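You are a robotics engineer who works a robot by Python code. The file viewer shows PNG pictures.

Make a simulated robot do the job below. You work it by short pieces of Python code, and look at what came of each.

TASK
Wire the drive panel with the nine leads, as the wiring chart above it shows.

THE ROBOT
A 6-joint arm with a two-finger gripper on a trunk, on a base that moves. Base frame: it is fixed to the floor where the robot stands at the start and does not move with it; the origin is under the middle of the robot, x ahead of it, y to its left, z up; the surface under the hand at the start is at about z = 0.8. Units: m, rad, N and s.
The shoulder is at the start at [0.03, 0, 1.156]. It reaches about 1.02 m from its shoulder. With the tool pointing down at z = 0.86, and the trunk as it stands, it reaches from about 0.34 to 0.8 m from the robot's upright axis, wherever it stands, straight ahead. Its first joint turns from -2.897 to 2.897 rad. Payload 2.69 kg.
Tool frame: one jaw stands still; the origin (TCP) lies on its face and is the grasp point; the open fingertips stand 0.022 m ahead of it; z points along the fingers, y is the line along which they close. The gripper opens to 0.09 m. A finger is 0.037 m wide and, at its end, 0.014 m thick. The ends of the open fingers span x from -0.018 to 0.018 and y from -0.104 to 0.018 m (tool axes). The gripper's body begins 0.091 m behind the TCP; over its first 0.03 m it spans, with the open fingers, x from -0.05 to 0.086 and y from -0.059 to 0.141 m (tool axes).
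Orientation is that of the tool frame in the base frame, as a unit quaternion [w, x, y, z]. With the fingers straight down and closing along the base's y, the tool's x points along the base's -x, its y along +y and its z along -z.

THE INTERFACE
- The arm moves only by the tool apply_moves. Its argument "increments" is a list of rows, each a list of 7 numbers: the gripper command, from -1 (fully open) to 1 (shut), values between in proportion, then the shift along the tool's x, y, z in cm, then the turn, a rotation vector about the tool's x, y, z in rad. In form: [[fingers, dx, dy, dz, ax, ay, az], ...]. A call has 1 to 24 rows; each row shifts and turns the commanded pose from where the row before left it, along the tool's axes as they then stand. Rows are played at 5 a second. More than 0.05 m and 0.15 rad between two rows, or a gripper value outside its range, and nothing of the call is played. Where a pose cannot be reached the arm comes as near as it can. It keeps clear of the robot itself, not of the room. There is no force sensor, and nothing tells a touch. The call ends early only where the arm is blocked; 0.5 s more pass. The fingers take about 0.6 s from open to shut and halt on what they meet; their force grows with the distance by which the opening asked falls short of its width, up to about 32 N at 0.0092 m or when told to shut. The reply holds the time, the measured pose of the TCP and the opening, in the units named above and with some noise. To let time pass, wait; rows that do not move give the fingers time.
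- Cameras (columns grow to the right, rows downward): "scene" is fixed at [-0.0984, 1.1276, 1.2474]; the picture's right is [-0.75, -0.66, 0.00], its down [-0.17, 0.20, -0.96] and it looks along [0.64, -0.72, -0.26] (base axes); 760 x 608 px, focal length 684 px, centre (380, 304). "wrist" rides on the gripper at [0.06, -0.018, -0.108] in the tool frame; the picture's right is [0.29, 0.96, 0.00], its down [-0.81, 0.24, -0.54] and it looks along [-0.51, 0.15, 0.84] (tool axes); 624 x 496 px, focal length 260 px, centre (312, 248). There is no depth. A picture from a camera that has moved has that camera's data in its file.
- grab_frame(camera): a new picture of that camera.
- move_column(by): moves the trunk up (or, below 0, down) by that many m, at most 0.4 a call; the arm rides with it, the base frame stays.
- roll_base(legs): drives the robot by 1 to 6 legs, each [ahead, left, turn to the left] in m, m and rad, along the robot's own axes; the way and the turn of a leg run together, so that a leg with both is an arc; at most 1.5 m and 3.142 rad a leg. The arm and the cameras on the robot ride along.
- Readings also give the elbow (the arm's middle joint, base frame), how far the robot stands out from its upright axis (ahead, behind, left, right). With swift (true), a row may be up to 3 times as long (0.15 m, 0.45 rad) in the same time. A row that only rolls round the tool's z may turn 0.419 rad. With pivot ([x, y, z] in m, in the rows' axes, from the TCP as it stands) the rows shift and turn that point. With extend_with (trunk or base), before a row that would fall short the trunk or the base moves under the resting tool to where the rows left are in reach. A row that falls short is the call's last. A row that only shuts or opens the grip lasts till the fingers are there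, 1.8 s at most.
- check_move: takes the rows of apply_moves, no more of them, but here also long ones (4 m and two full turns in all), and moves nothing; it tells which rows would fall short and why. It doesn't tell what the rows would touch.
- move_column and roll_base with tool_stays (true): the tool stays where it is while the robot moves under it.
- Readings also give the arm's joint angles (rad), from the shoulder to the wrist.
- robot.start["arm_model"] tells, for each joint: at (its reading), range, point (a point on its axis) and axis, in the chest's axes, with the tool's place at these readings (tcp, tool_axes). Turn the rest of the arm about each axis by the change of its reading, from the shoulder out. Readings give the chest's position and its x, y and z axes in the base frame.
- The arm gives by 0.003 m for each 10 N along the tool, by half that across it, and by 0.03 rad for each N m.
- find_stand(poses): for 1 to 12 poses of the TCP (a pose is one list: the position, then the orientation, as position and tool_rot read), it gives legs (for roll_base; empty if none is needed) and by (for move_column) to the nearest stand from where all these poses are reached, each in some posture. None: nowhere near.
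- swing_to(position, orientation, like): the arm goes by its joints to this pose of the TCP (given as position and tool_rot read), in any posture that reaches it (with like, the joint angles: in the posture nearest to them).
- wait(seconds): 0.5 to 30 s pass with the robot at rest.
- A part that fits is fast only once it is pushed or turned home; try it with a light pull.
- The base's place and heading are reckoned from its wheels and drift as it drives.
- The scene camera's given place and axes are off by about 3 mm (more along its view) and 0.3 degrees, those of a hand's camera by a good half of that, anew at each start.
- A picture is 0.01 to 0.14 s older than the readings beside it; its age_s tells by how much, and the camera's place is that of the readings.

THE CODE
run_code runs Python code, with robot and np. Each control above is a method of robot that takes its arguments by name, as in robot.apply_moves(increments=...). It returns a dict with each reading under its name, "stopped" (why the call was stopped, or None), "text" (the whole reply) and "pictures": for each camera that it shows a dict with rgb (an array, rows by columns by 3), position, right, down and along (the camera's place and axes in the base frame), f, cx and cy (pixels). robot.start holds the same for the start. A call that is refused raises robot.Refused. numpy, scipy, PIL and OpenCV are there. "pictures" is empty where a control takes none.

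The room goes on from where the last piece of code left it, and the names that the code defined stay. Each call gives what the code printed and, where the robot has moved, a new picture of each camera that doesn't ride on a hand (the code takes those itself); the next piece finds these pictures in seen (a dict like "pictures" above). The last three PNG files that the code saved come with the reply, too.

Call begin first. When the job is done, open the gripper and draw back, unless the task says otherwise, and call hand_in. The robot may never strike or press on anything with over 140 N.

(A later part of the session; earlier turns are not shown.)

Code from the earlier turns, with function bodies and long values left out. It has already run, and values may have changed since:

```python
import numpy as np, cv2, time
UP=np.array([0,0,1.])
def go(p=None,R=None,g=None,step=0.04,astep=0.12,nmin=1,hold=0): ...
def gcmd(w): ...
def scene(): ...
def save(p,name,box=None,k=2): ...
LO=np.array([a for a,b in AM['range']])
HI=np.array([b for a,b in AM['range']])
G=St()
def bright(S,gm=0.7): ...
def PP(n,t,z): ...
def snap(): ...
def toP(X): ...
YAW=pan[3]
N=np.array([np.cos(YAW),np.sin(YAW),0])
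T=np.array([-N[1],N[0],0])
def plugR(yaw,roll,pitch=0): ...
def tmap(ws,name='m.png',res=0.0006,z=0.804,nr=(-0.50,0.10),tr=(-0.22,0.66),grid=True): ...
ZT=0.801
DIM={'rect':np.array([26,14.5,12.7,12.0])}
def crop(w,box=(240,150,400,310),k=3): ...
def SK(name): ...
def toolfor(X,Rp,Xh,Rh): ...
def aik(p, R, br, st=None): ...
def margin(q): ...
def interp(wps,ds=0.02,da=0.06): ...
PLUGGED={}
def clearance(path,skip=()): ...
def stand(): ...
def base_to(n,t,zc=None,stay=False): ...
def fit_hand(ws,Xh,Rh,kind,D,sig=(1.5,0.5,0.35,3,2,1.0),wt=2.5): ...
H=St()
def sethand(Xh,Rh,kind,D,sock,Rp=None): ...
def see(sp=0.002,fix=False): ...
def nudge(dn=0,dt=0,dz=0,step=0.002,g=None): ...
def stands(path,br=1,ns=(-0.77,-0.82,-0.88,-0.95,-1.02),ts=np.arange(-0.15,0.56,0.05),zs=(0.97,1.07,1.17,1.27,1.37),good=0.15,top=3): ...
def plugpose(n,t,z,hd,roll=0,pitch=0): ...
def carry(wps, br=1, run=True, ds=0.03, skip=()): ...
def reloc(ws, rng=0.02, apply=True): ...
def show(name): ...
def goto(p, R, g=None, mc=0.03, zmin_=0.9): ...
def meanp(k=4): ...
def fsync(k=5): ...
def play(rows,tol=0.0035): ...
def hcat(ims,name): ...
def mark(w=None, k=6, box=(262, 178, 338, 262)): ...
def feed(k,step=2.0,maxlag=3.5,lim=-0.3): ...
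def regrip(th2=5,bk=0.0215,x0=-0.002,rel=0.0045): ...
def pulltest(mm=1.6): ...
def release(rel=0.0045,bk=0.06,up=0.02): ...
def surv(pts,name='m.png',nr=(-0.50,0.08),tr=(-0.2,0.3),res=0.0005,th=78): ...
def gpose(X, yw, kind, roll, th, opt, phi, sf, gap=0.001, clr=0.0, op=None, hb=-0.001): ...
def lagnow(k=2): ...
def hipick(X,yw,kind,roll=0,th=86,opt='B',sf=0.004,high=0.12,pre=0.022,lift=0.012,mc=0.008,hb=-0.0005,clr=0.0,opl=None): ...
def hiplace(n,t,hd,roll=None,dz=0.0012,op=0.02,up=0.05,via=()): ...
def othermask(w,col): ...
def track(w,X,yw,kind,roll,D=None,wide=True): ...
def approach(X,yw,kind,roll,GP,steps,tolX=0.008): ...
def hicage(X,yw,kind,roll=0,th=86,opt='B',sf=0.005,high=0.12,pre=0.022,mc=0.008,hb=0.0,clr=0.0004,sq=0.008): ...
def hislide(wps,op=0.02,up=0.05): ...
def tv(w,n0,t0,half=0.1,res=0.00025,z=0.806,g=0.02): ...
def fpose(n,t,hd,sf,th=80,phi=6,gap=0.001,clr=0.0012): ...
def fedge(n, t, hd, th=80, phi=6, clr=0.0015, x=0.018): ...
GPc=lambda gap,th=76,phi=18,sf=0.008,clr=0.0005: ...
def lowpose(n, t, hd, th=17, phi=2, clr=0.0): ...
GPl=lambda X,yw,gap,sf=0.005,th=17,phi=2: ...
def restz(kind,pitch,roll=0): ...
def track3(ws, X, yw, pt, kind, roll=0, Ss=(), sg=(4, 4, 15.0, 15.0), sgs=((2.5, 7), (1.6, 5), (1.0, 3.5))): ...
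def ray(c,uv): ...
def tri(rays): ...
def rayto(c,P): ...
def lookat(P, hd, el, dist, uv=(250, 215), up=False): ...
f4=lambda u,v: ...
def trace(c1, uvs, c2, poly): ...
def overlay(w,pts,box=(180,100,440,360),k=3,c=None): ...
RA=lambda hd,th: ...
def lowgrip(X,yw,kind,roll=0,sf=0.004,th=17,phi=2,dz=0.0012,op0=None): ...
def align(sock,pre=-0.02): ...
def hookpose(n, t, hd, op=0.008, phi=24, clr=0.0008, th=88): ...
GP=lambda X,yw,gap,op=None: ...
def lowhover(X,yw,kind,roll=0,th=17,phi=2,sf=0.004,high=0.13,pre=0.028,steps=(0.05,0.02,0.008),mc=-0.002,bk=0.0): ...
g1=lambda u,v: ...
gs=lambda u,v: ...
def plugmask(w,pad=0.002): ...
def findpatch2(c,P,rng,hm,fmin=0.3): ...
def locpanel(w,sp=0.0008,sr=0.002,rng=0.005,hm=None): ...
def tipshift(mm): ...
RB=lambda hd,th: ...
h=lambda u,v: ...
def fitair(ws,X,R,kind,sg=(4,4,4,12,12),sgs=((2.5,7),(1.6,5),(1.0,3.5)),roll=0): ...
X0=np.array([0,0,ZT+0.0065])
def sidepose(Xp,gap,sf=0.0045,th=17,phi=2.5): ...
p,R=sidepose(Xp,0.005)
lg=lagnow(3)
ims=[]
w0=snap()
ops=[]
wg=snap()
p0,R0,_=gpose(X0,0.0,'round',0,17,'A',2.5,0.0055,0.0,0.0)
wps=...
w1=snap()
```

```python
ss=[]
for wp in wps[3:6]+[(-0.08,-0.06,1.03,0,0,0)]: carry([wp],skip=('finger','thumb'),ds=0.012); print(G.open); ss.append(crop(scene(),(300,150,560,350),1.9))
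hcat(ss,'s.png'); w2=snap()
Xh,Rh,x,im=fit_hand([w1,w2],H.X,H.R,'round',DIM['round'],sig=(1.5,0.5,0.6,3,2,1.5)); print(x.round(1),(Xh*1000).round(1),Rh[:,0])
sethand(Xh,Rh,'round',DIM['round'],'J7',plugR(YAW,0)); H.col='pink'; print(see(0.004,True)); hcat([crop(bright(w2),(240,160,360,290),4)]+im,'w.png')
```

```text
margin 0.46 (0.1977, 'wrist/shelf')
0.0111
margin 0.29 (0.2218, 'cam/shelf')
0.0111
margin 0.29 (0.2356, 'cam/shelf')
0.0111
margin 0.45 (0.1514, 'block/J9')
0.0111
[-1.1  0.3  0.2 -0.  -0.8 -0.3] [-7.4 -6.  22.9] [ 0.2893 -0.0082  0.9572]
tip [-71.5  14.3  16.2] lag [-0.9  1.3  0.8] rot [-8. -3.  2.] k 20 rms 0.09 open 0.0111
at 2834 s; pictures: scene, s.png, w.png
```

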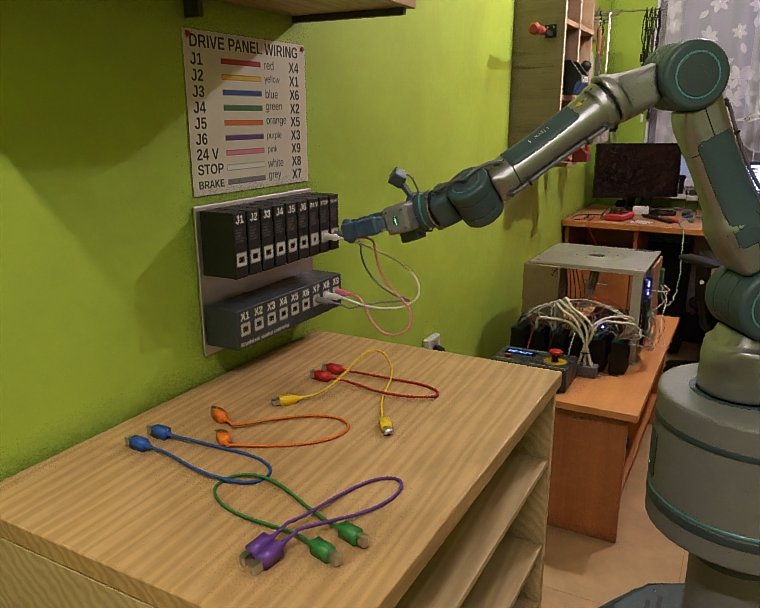

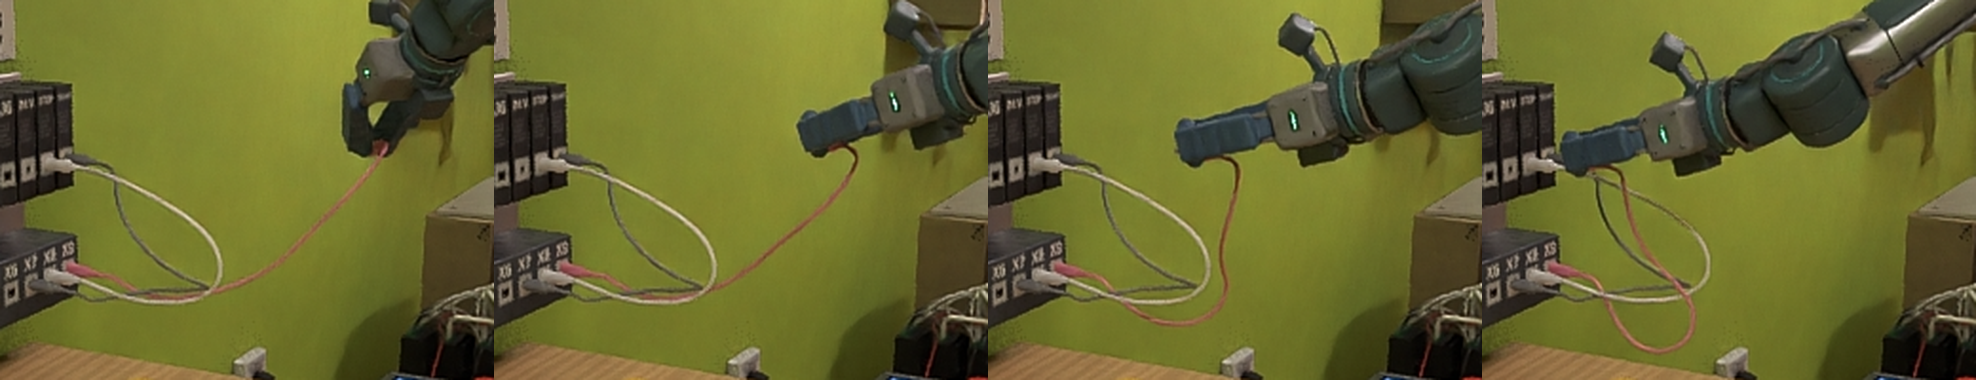

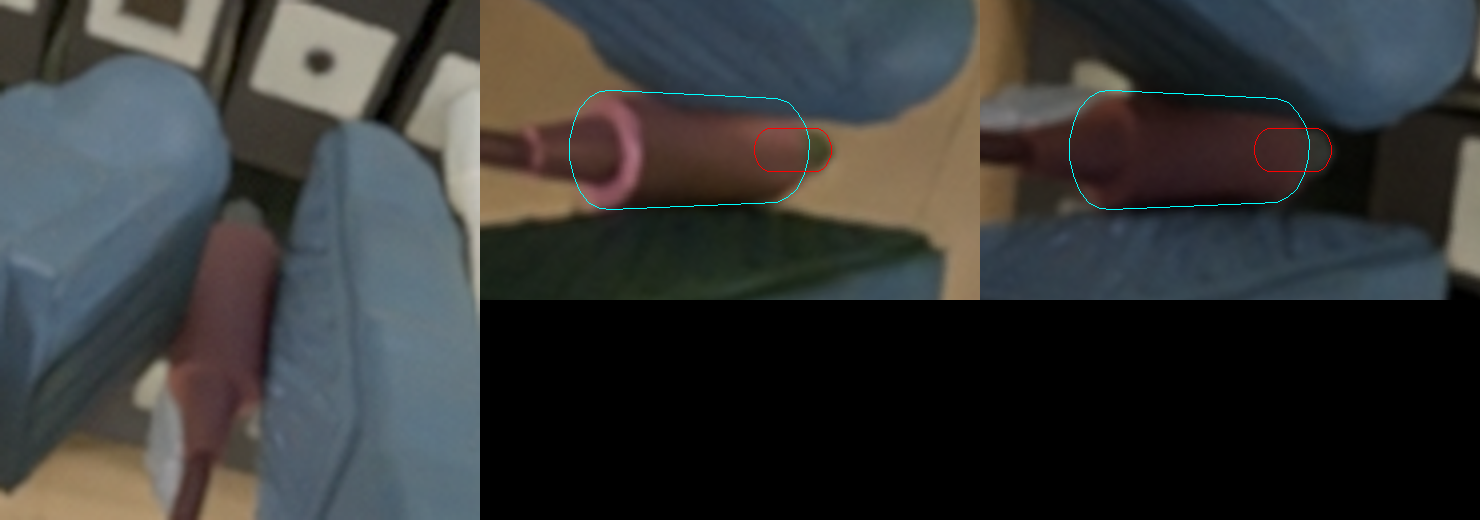

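```python
align('J7')
```

```text
tip [-20.3  -0.2   0.4] lag [-0.2  2.6  1. ] rot [-5. -7. -6.] k 14 rms 0.08 open 0.0111
2 tip [-8.2 -0.2  0.4] lag [-0.3  2.5  1.3] rot [-5. -8. -6.] k 12 rms 0.07 open 0.0111
1 tip [-4.4 -0.1 -0.1] lag [-0.3  2.4  1.2] rot [-5. -7. -6.] k 12 rms 0.08 open 0.0111
at 2839 s; pictures: scene, w.png
```

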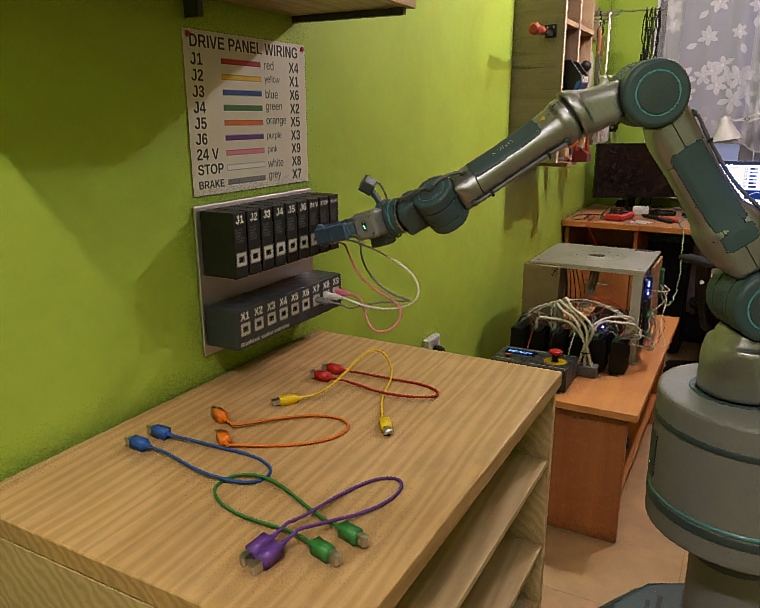

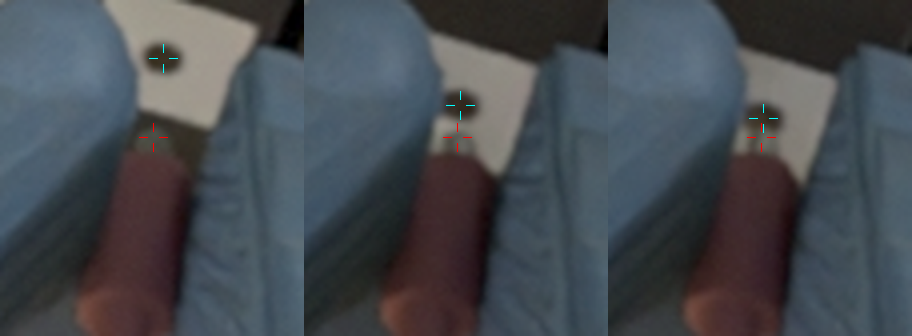

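```python
G.push=True; H.lag0=H.lag.copy(); ims=[]; feed(7,lim=0.0); hcat(ims[-6:],'w.png')
```

```text
tip [-2.3 -0.2  0.4] lag [-0.2  2.4  1.6] rot [-5. -9. -6.] k 13 rms 0.07 open 0.0111 dlag [ 0.1 -0.1  0.5] corner -5.6
tip [-0.2  0.3 -0.2] lag [-0.1  2.8  1. ] rot [-5. -9. -4.] k 12 rms 0.05 open 0.0111 dlag [ 0.2  0.3 -0.2] corner -3.5
tip [ 1.2  0.1 -0.2] lag [-0.6  2.6  1.1] rot [-6. -4. -2.] k 12 rms 0.06 open 0.0111 dlag [-0.3  0.1 -0.1] corner -1.9
tip [ 1.9  0.2 -0.2] lag [-1.9  2.7  1.1] rot [-7. -4. -4.] k 12 rms 0.06 open 0.0111 dlag [-1.6  0.2 -0. ] corner -1.3
tip [ 3.3  0.2 -0.2] lag [-2.5  2.6  1.2] rot [-7. -4. -3.] k 11 rms 0.05 open 0.0111 dlag [-2.2  0.2 -0. ] corner 0.2
at 2841 s; pictures: scene, w.png
```

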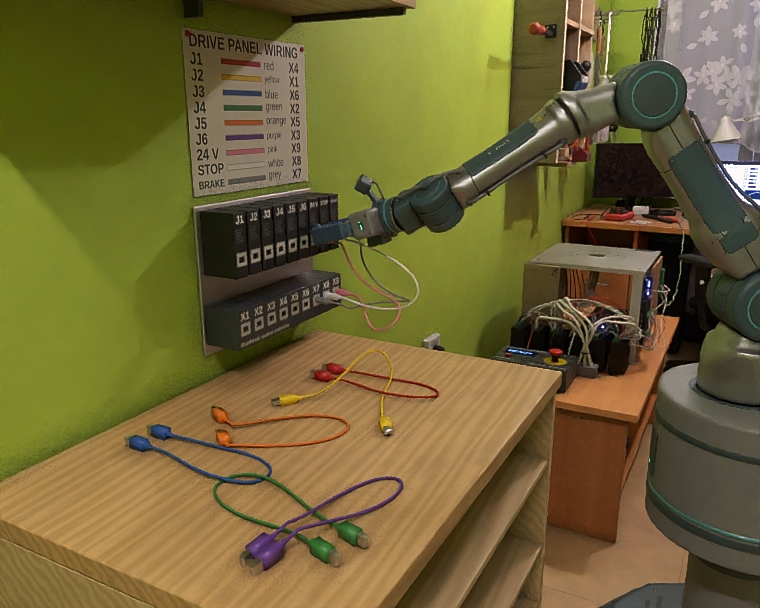

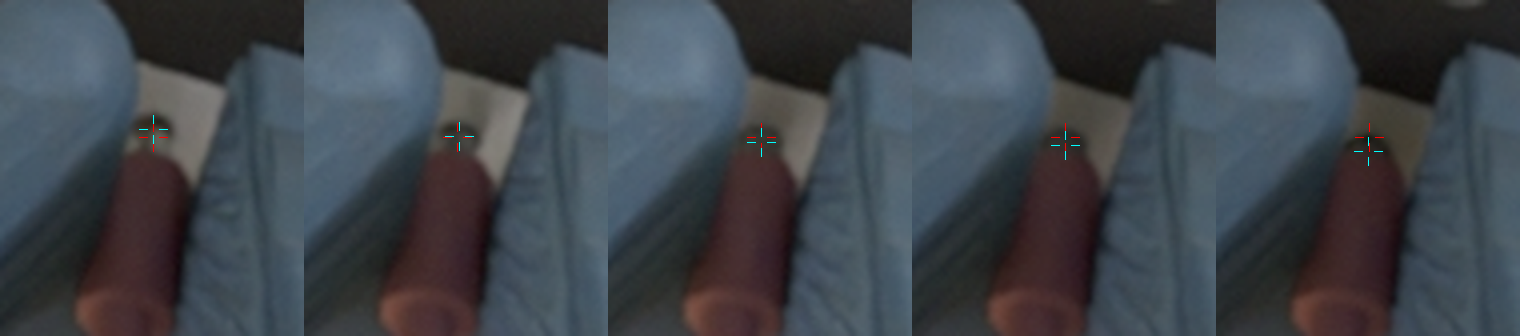

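```python
ims=[]; feed(3,1.5,maxlag=5.0,lim=1.3); hcat(ims[-6:],'w.png'); print(H.X,H.R,H.D)
```

```text
tip [ 4.1  0.2 -0.2] lag [-3.2  2.6  1.2] rot [-7. -2. -1.] k 11 rms 0.05 open 0.0111 dlag [-2.9  0.1  0.1] corner 1.0
tip [ 4.1  0.2 -0.2] lag [-4.7  2.6  1.2] rot [-6. -2. -3.] k 11 rms 0.05 open 0.0111 dlag [-4.4  0.2  0.1] corner 1.0
tip [ 4.1  0.2 -0.2] lag [-6.2  2.6  1.2] rot [-6. -2. -3.] k 11 rms 0.05 open 0.0111 dlag [-5.9  0.2  0.1] corner 1.0
[-0.0074 -0.006   0.0229] [[ 0.2893  0.039   0.9565]
 [-0.0082 -0.999   0.0432]
 [ 0.9572 -0.0203 -0.2887]] [26.  13.   5.5  9.5]
at 2843 s; pictures: scene, w.png
```

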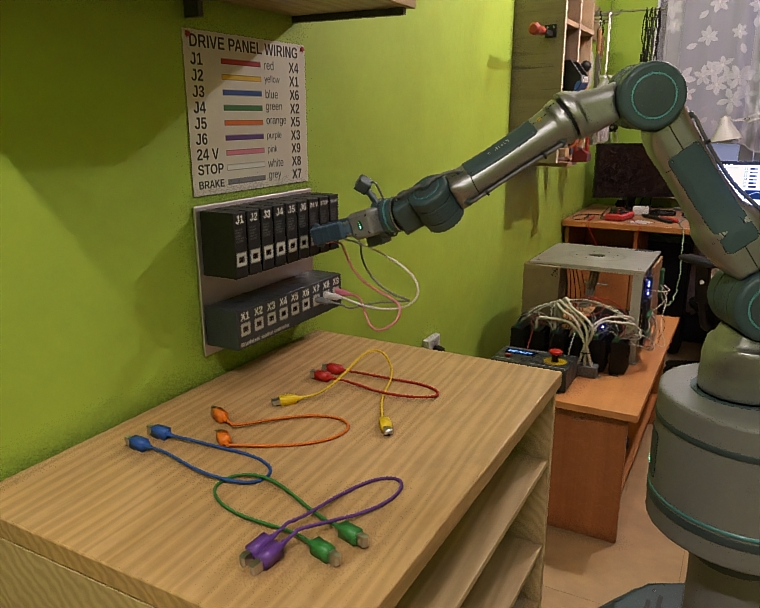

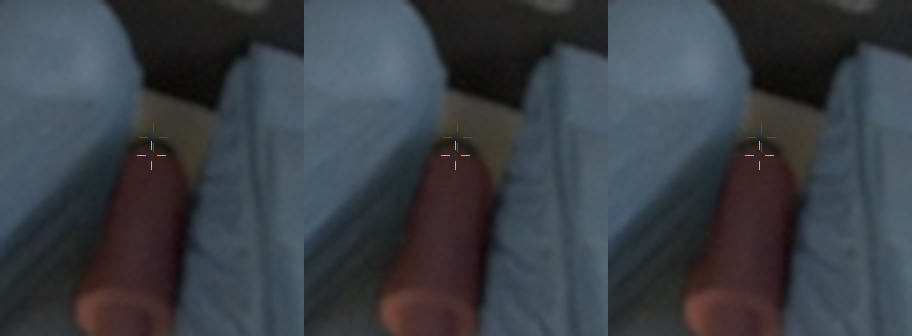

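```python
nudge(-4.5); print(see()); regrip(th2=6); ims=[mark(H.wrel,k=4),mark(k=4)]; hcat(ims,'w.png')
```

```text
tip [ 4.2  0.2 -0.2] lag [-1.6  2.6  1.2] rot [-6. -3. -3.] k 11 rms 0.05 open 0.0111
before closing tip [ 3.9 -0.2  0.7] lag [-0.6  2.2  1.9] rot [-3. -7. -5.] k 10 rms 0.05 open 0.0172
closed 0.0121 0.0112 tip [ 4.1 -0.3  0.1] lag [-0.4  2.3  1.5] rot [-7. -1. -8.] k 11 rms 0.06 open 0.0112 corner -7.2
at 2850 s; pictures: scene, w.png
```

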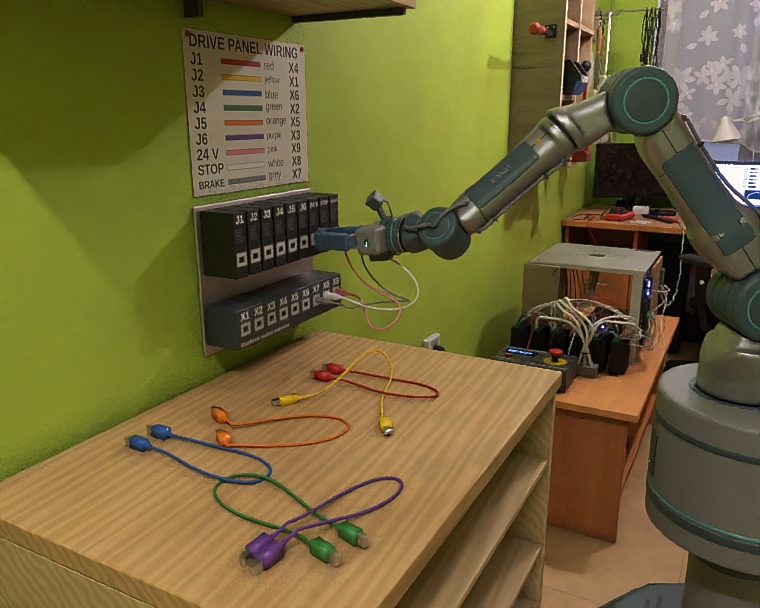

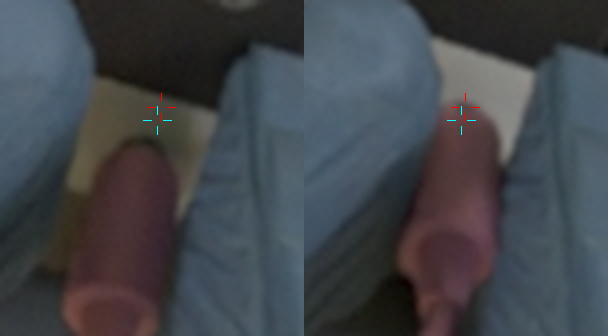

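```python
H.lag0=H.lag.copy(); ims=[]; feed(8,1.5,maxlag=7,lim=0.5); hcat(ims[-6:],'w.png')
```

```text
tip [ 4.1 -0.3  0.1] lag [-1.9  2.3  1.5] rot [-7. -0. -6.] k 11 rms 0.06 open 0.0112 dlag [-1.5 -0.   0. ] corner -7.2
tip [ 4.1 -0.2  0.1] lag [-3.3  2.3  1.6] rot [-7.  1. -7.] k 12 rms 0.06 open 0.0112 dlag [-3.   0.   0.1] corner -7.2
tip [ 4.9 -0.2  0.1] lag [-4.1  2.3  1.6] rot [-7.  1. -6.] k 11 rms 0.06 open 0.0112 dlag [-3.7  0.   0.1] corner -6.4
tip [ 7.2 -0.1  0.2] lag [-3.2  2.3  1.7] rot [-7. -1. -5.] k 11 rms 0.05 open 0.0112 dlag [-2.9  0.   0.1] corner -4.1
tip [ 8.5 -0.1  0.3] lag [-3.4  2.3  1.7] rot [-7. -2. -3.] k 10 rms 0.05 open 0.0112 dlag [-3.   0.   0.2] corner -2.8
tip [ 9.3 -0.1  0.3] lag [-4.1  2.4  1.8] rot [-7.  0. -5.] k 11 rms 0.05 open 0.0112 dlag [-3.8  0.1  0.3] corner -2.0
tip [ 9.3 -0.1  0.3] lag [-5.6  2.4  1.8] rot [-7.  1. -5.] k 10 rms 0.05 open 0.0112 dlag [-5.2  0.1  0.3] corner -2.0
tip [9.4 0.  0.3] lag [-7.   2.5  1.9] rot [-7.  3. -5.] k 11 rms 0.05 open 0.0112 dlag [-6.7  0.2  0.3] corner -1.8
at 2854 s; pictures: scene, w.png
```

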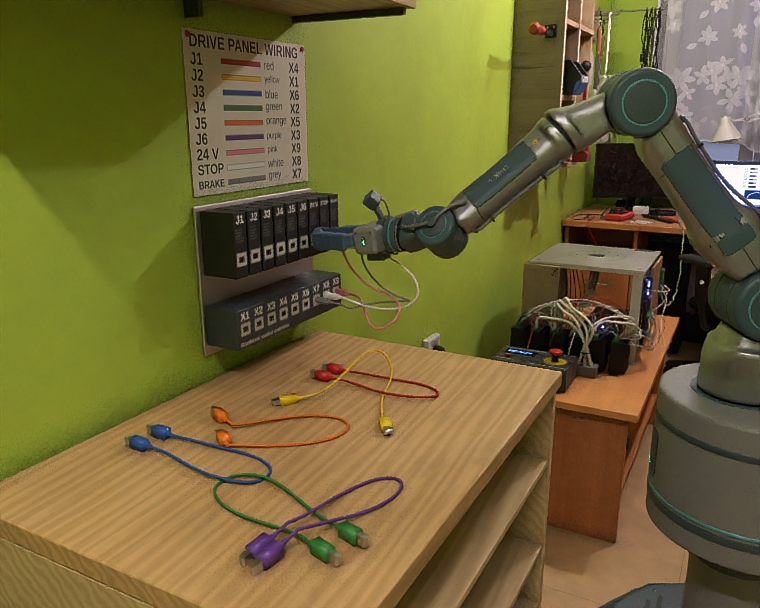

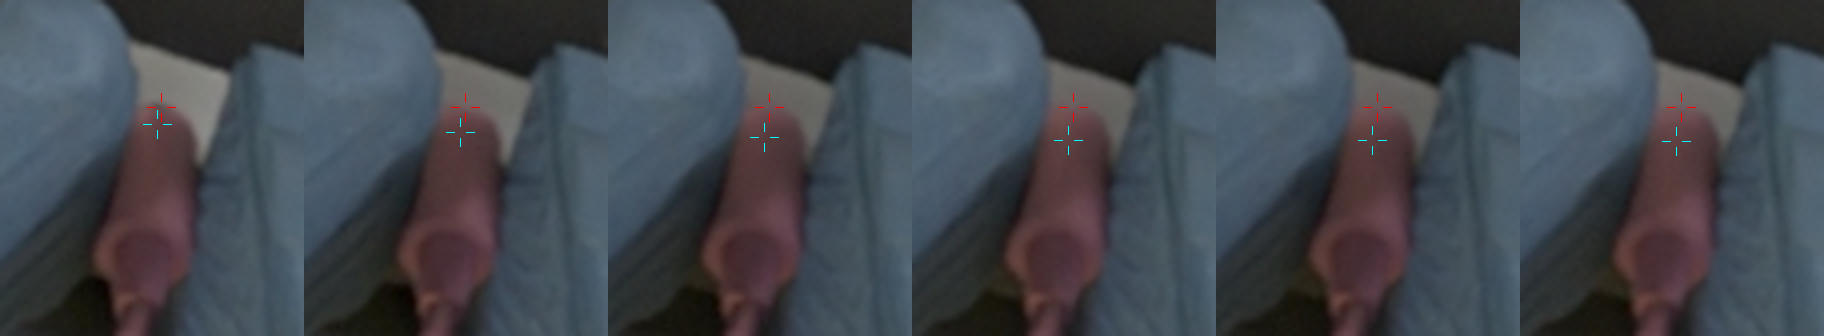

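```python
d=pulltest(); print(d)
if d<0.6:
    release(); w=snap(); save(bright(w,0.8),'w.png') if False else None
    hcat([crop(bright(H.wend,0.75),(200,120,420,340),3),crop(bright(w,0.75),(200,120,420,340),3)],'w.png'); print(PLUGGED, toP(G.cp))
```

```text
home 9.4, unloaded 9.5, pulled 9.4 dlag [1.6 0.3 0.2]
again home 9.4
0.01607767064317045
{'X8': 'white', 'J8': 'white', 'X7': 'grey', 'J9': 'grey', 'X9': 'pink', 'J7': 'pink'} [-0.0853 -0.0818  1.0383]
at 2862 s; pictures: scene, w.png
```

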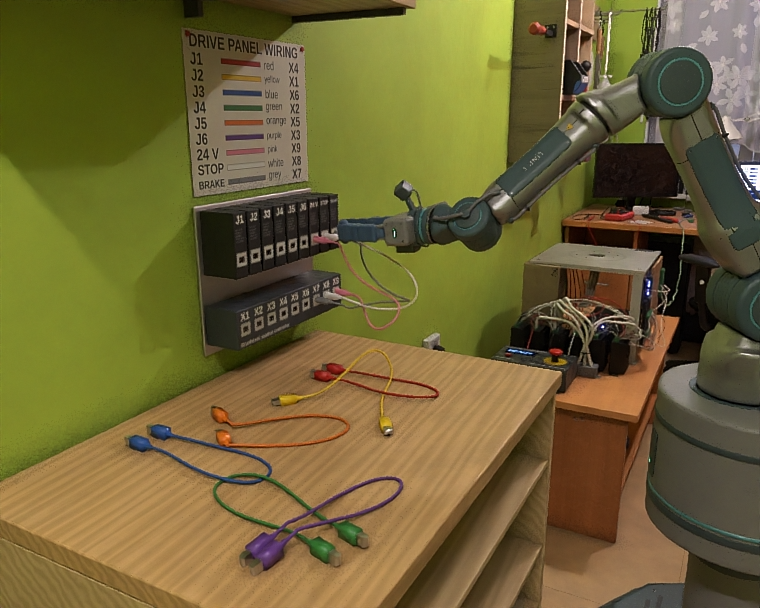

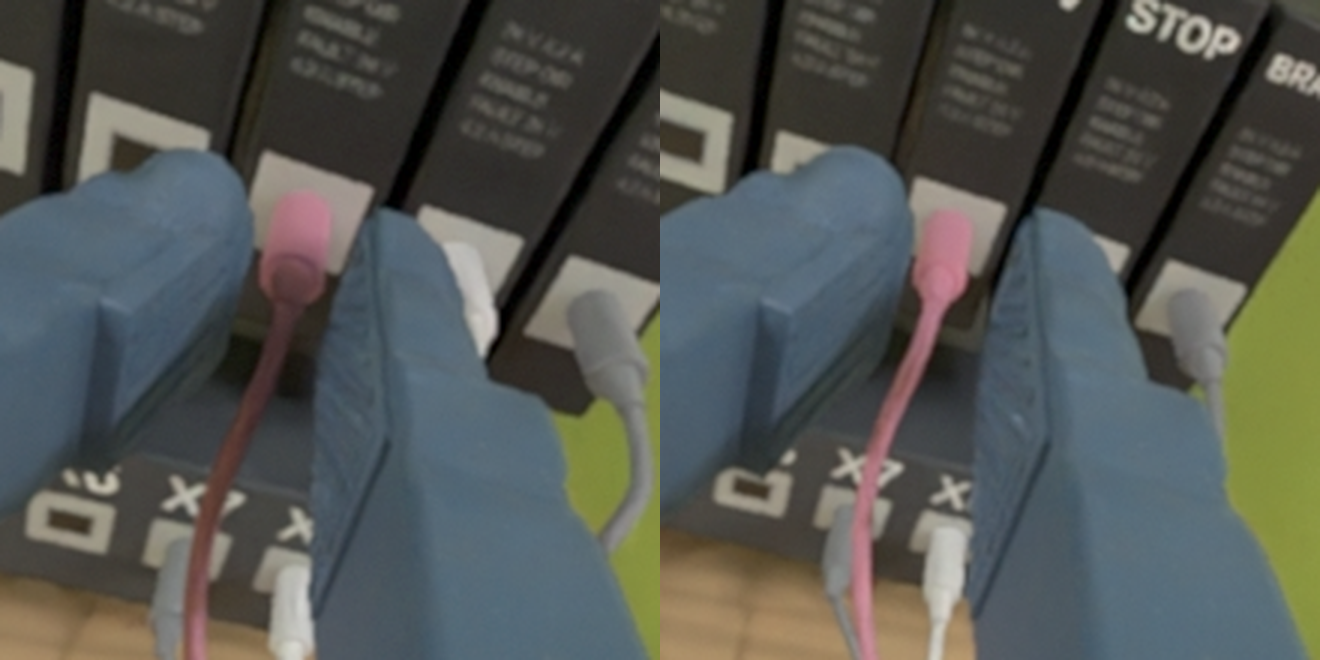

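```python
fsync(); go(G.cp-N*0.05+UP*0.06,step=0.015); go(G.cp-N*0.04+UP*0.06,step=0.015)
print(toP(G.cp))
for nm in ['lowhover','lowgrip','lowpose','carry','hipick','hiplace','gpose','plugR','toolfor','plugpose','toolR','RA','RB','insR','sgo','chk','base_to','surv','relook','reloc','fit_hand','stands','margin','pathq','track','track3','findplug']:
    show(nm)
```

```text
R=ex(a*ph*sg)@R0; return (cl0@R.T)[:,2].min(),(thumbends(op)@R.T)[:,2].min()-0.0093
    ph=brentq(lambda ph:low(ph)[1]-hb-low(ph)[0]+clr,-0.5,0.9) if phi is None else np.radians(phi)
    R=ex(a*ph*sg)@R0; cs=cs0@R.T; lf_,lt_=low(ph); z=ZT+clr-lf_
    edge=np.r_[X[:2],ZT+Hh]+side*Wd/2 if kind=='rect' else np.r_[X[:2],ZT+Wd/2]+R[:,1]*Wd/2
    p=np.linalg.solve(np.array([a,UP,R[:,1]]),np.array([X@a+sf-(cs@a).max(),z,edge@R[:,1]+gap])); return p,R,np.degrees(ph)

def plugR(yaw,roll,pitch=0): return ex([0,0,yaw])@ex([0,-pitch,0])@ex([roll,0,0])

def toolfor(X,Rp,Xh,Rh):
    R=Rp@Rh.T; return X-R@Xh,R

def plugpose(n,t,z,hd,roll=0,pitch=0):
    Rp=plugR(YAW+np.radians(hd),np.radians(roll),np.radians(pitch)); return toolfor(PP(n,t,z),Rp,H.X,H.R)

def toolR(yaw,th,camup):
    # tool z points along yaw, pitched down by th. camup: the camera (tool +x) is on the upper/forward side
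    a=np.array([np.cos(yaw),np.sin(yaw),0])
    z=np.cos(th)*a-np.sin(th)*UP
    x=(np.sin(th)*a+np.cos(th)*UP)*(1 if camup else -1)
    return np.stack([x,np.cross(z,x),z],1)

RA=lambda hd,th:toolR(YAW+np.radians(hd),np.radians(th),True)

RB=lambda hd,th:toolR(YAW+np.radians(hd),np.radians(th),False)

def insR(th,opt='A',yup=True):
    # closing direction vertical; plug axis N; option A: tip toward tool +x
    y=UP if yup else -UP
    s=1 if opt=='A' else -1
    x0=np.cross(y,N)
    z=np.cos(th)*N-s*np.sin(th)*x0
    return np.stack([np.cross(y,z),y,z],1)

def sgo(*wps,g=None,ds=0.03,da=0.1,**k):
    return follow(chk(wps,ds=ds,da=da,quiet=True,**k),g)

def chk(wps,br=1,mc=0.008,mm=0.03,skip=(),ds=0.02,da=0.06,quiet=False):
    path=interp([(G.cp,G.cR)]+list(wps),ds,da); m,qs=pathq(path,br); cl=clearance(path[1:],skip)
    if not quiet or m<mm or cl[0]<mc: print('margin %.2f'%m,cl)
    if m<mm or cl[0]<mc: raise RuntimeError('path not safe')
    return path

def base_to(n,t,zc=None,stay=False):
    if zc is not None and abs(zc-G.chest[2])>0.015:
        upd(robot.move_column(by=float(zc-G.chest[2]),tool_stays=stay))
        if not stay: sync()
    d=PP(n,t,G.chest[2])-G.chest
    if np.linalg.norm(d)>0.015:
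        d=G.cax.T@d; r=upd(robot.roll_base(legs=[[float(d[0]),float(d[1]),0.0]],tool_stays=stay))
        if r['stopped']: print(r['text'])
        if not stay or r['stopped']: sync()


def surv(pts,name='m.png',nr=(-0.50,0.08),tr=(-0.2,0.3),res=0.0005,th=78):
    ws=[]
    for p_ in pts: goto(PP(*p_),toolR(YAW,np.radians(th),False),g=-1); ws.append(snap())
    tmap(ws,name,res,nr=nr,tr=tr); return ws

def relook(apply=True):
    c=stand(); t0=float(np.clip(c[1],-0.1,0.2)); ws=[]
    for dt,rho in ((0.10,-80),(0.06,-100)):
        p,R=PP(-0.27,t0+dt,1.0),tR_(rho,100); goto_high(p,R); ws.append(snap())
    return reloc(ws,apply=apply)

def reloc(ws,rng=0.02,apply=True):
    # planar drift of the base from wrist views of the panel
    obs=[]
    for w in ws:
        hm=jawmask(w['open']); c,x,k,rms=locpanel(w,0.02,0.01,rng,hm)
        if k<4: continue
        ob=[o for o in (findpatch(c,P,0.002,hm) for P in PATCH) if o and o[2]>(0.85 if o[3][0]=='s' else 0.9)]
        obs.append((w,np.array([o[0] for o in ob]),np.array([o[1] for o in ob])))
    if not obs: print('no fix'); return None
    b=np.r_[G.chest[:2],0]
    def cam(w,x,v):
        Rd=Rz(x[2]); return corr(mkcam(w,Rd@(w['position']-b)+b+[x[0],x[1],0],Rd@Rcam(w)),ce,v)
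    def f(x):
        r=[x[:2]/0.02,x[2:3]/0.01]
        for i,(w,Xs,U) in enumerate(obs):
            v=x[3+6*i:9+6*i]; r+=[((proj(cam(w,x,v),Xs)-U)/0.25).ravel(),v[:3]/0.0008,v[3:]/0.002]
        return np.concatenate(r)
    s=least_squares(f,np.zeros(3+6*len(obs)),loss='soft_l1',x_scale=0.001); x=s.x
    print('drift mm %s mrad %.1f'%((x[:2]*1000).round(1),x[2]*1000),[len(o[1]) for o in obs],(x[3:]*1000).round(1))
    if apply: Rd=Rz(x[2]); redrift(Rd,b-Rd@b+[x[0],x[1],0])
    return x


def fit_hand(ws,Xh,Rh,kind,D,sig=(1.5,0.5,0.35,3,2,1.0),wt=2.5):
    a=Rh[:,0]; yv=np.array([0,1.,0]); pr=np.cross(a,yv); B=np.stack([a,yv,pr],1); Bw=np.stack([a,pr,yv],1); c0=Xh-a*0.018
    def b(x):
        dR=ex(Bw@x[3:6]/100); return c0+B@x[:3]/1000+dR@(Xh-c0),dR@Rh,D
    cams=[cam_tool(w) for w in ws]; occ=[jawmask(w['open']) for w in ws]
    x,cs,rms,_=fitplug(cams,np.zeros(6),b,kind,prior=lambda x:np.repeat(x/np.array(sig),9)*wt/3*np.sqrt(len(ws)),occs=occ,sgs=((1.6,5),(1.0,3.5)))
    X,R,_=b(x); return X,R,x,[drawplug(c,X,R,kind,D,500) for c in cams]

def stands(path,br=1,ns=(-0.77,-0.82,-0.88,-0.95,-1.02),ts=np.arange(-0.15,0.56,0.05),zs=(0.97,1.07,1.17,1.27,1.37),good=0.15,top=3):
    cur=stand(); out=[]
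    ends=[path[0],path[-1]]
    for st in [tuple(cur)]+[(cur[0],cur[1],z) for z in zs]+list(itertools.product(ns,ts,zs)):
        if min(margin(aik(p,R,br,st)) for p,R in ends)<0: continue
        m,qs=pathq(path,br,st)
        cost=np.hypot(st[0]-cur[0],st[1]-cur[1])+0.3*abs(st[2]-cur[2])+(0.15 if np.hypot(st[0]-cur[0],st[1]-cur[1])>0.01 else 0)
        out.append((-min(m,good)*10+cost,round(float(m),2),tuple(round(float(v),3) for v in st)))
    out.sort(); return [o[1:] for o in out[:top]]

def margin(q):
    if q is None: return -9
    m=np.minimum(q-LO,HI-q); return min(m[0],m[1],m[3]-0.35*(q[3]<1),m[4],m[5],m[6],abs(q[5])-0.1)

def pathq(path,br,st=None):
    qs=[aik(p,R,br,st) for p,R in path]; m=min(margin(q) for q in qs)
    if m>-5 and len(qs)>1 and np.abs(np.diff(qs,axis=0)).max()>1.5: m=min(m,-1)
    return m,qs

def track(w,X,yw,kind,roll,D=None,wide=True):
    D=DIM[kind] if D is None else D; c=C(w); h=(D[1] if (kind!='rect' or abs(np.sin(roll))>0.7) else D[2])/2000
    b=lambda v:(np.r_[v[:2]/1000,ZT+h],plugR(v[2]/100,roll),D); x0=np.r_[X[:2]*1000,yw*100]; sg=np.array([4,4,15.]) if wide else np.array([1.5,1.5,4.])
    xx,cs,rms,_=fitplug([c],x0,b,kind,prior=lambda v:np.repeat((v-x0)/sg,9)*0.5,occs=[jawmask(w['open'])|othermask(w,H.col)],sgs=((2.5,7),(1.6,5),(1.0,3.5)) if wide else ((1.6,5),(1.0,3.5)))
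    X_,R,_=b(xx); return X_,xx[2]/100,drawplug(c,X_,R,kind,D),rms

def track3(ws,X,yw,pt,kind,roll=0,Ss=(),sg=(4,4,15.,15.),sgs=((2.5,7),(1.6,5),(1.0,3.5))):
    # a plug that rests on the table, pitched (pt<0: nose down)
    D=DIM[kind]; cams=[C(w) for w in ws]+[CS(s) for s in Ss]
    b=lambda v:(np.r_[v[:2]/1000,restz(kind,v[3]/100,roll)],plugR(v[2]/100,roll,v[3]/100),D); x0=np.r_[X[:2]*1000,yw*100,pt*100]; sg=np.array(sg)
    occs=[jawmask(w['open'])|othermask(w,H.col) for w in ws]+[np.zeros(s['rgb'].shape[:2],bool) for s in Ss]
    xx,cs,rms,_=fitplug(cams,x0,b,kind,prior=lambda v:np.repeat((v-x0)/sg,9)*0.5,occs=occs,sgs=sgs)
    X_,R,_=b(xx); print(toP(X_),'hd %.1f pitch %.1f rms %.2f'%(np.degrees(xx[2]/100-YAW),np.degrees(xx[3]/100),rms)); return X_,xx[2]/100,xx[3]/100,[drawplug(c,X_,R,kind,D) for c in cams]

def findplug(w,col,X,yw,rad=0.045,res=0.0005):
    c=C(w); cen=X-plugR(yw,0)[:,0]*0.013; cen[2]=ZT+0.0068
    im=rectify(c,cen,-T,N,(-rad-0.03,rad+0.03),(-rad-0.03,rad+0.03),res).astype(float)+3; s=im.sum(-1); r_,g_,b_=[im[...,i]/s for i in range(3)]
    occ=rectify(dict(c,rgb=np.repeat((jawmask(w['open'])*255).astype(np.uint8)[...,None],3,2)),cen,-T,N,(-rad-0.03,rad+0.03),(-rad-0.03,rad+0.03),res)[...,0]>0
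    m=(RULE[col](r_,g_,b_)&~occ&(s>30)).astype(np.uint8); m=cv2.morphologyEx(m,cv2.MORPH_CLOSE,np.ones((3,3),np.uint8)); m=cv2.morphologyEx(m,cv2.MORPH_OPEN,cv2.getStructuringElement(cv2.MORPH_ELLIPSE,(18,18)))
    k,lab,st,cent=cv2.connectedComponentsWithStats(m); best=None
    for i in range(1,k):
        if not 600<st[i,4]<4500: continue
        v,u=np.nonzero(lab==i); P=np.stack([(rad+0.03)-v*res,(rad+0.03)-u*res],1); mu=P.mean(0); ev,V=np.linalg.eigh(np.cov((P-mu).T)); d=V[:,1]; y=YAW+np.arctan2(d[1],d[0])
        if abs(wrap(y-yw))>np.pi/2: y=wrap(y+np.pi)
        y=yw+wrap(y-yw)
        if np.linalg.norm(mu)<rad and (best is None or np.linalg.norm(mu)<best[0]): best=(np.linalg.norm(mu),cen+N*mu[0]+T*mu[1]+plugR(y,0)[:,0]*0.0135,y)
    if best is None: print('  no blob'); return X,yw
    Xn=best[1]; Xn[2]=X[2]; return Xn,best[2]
at 2866 s; pictures: scene
```

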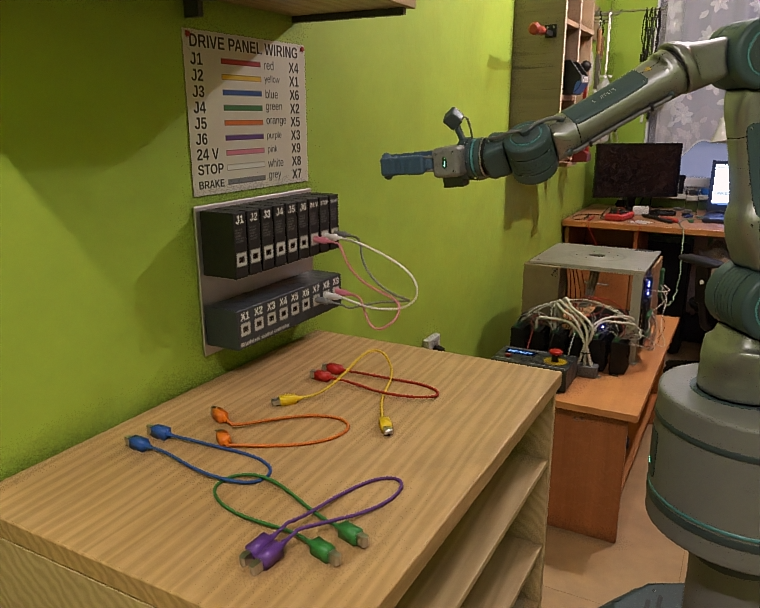

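```python
print(G.q.round(2),LO,HI,stand(),toP(G.cp))
Xb=PP(-0.008,0.411,ZT+0.00725)
pg,Rg,_=gpose(Xb,YAW,'rect',np.pi/2,24,'A',2,0.0045,0.001,0.0)
Xh=Rg.T@(Xb-pg); Rh=Rg.T@plugR(YAW,np.pi/2); print(Xh,Rh)
print('pick',stands(interp([(pg+UP*0.13,Rg),(pg,Rg)]),top=4))
for s in ['X6','X5','X4','X3','X2','X1','J6','J3','J1']:
    Rp=plugR(YAW,0); path=interp([toolfor(SK(s)-N*0.12,Rp,Xh,Rh),toolfor(SK(s),Rp,Xh,Rh)])
    print(s,'y_up %.2f'%path[0][1][2,1],clearance(path,('finger','thumb')),stands(path,ts=np.arange(-0.35,0.56,0.05),zs=(0.92,1.0,1.1,1.2,1.3),good=0.3,top=4))
```

```text
[-0.62  0.08  0.    2.   -2.06  0.71 -0.93] [-2.8623 -1.4661  0.      0.0349 -2.8623 -2.0071 -3.002 ] [2.8623 2.0595 0.     2.5656 2.8623 2.0071 3.002 ] [-0.7839 -0.3195  0.9339] [-0.1746 -0.0785  1.1611]
[-0.004  -0.0076  0.0268] [[ 0.4067  0.913  -0.0319]
 [-0.      0.0349  0.9994]
 [ 0.9135 -0.4065  0.0142]]
pick [(0.41, (-0.77, -0.15, 0.97)), (0.31, (-0.77, -0.15, 1.07)), (0.63, (-0.77, -0.1, 0.97)), (0.42, (-0.82, -0.1, 0.97))]
X6 y_up 1.00 (0.0307, 'wrist/table') [(0.62, (-0.784, -0.319, 0.934)), (0.63, (-0.784, -0.319, 0.92)), (0.59, (-0.784, -0.319, 1.0)), (0.55, (-0.784, -0.319, 1.1))]
X5 y_up 1.00 (0.0307, 'wrist/table') [(0.61, (-0.784, -0.319, 0.934)), (0.59, (-0.784, -0.319, 0.92)), (0.59, (-0.784, -0.319, 1.0)), (0.56, (-0.784, -0.319, 1.1))]
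X4 y_up 1.00 (0.0307, 'wrist/table') [(0.53, (-0.784, -0.319, 0.934)), (0.51, (-0.784, -0.319, 0.92)), (0.59, (-0.784, -0.319, 1.0)), (0.56, (-0.784, -0.319, 1.1))]
X3 y_up 1.00 (0.0307, 'wrist/table') [(0.44, (-0.784, -0.319, 0.934)), (0.42, (-0.784, -0.319, 0.92)), (0.51, (-0.784, -0.319, 1.0)), (0.42, (-0.784, -0.319, 1.1))]
X2 y_up 1.00 (0.0307, 'wrist/table') [(0.33, (-0.784, -0.319, 0.934)), (0.32, (-0.784, -0.319, 0.92)), (0.38, (-0.784, -0.319, 1.0)), (0.41, (-0.77, -0.3, 0.92))]
X1 y_up 1.00 (0.0307, 'wrist/table') [(0.3, (-0.77, -0.3, 0.92)), (0.35, (-0.77, -0.3, 1.0)), (0.45, (-0.77, -0.25, 0.92)), (0.32, (-0.82, -0.25, 0.92))]
J6 y_up 1.00 (0.0785, 'cam/panel') [(0.48, (-0.784, -0.319, 0.934)), (0.45, (-0.784, -0.319, 0.92)), (0.6, (-0.784, -0.319, 1.0)), (0.6, (-0.784, -0.319, 1.1))]
J3 y_up 1.00 (0.0888, 'cam/panel') [(0.37, (-0.784, -0.319, 1.0)), (0.49, (-0.784, -0.319, 1.1)), (0.46, (-0.784, -0.319, 1.2)), (0.31, (-0.77, -0.3, 0.92))]
J1 y_up 1.00 (0.1074, 'body/panel') [(0.36, (-0.77, -0.3, 1.1)), (0.39, (-0.77, -0.25, 1.0)), (0.52, (-0.77, -0.25, 1.1)), (0.36, (-0.77, -0.2, 0.92))]
at 2866 s; pictures: none, as the robot has not moved
```

```python
go(PP(-0.26,-0.06,1.15),RA(0,30),g=-1,step=0.03)
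base_to(-0.775,-0.12,1.05); print(stand(),toP(G.cp),G.q.round(2))
ws=[]
for p_,hd in (((-0.14,0.10,1.08),0),((-0.15,0.02,1.06),0)):
    goto(PP(*p_),RA(hd,15),g=-1); ws.append(snap())
reloc(ws)
ws=[]
for p_ in ((-0.16,0.0,1.03),(-0.13,0.14,1.0),(-0.08,0.30,1.0),(-0.10,0.44,1.0),(-0.25,0.44,1.0),(-0.25,0.22,1.0)):
    goto(PP(*p_),RA(0,50),g=-1); ws.append(snap())
tmap(ws,'m.png',0.0005,nr=(-0.50,0.08),tr=(-0.2,0.62)); WS=ws
```

```text
[-0.7742 -0.1188  1.0467] [-0.2514  0.1397  1.266 ] [-0.74 -0.06  0.    1.92 -1.09  0.7  -1.75]
drift mm [-1.2  3.8] mrad -3.5 [28, 36] [-0.3  0.   0.3 -0.3 -0.8 -0.2  0.3 -0.   0.5  0.  -0.4 -0.1]
at 2885 s; pictures: scene, m.png
```

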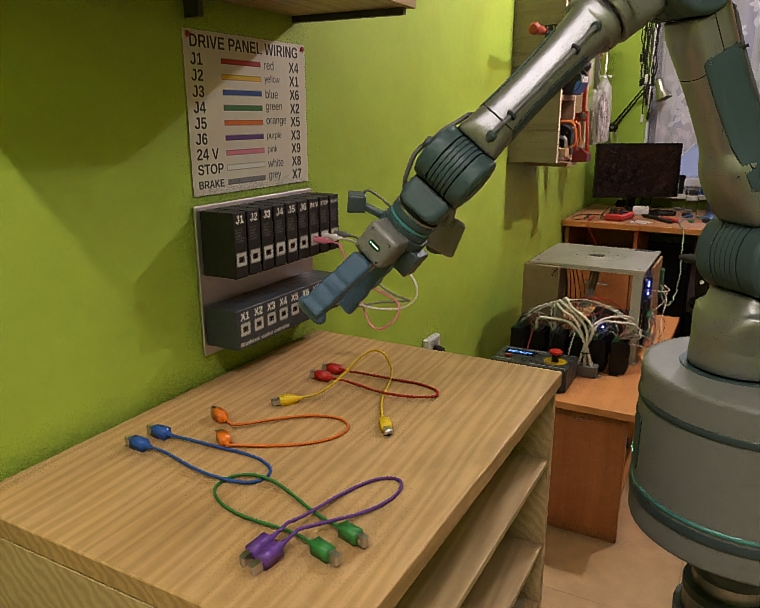

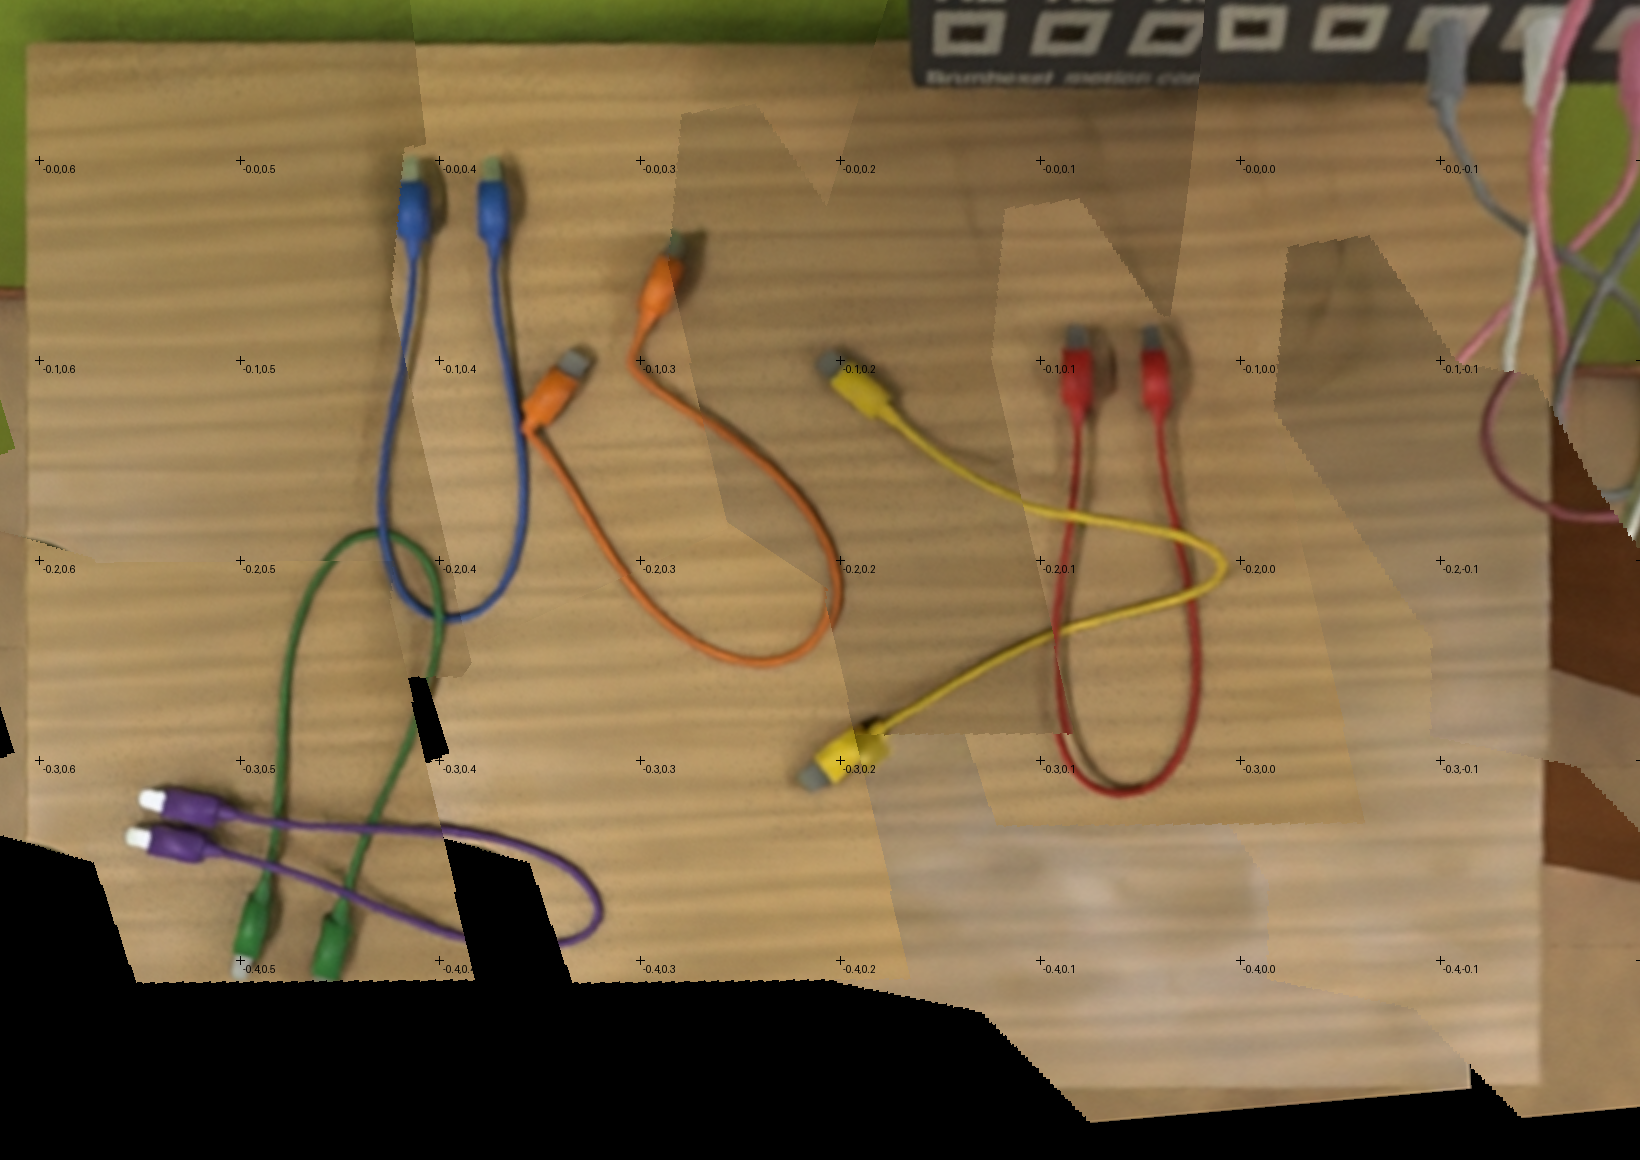

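```python
H.col='blue'
X_,y_=lowhover(PP(-0.0115,0.413,ZT+0.00725),YAW+np.radians(1),'rect',np.pi/2,th=18,phi=2,sf=0.004,pre=0.026)
```

```text
margin 0.59 (0.0026, 'block/table')
0.05 [-0.0147  0.4128  0.8083] -0.2 0.3
0.02 [-0.0134  0.4124  0.8083] -0.2 0.44
0.008 [-0.0146  0.4127  0.8083] -0.9 0.41
at 2891 s; pictures: scene, f.png, w.png
```

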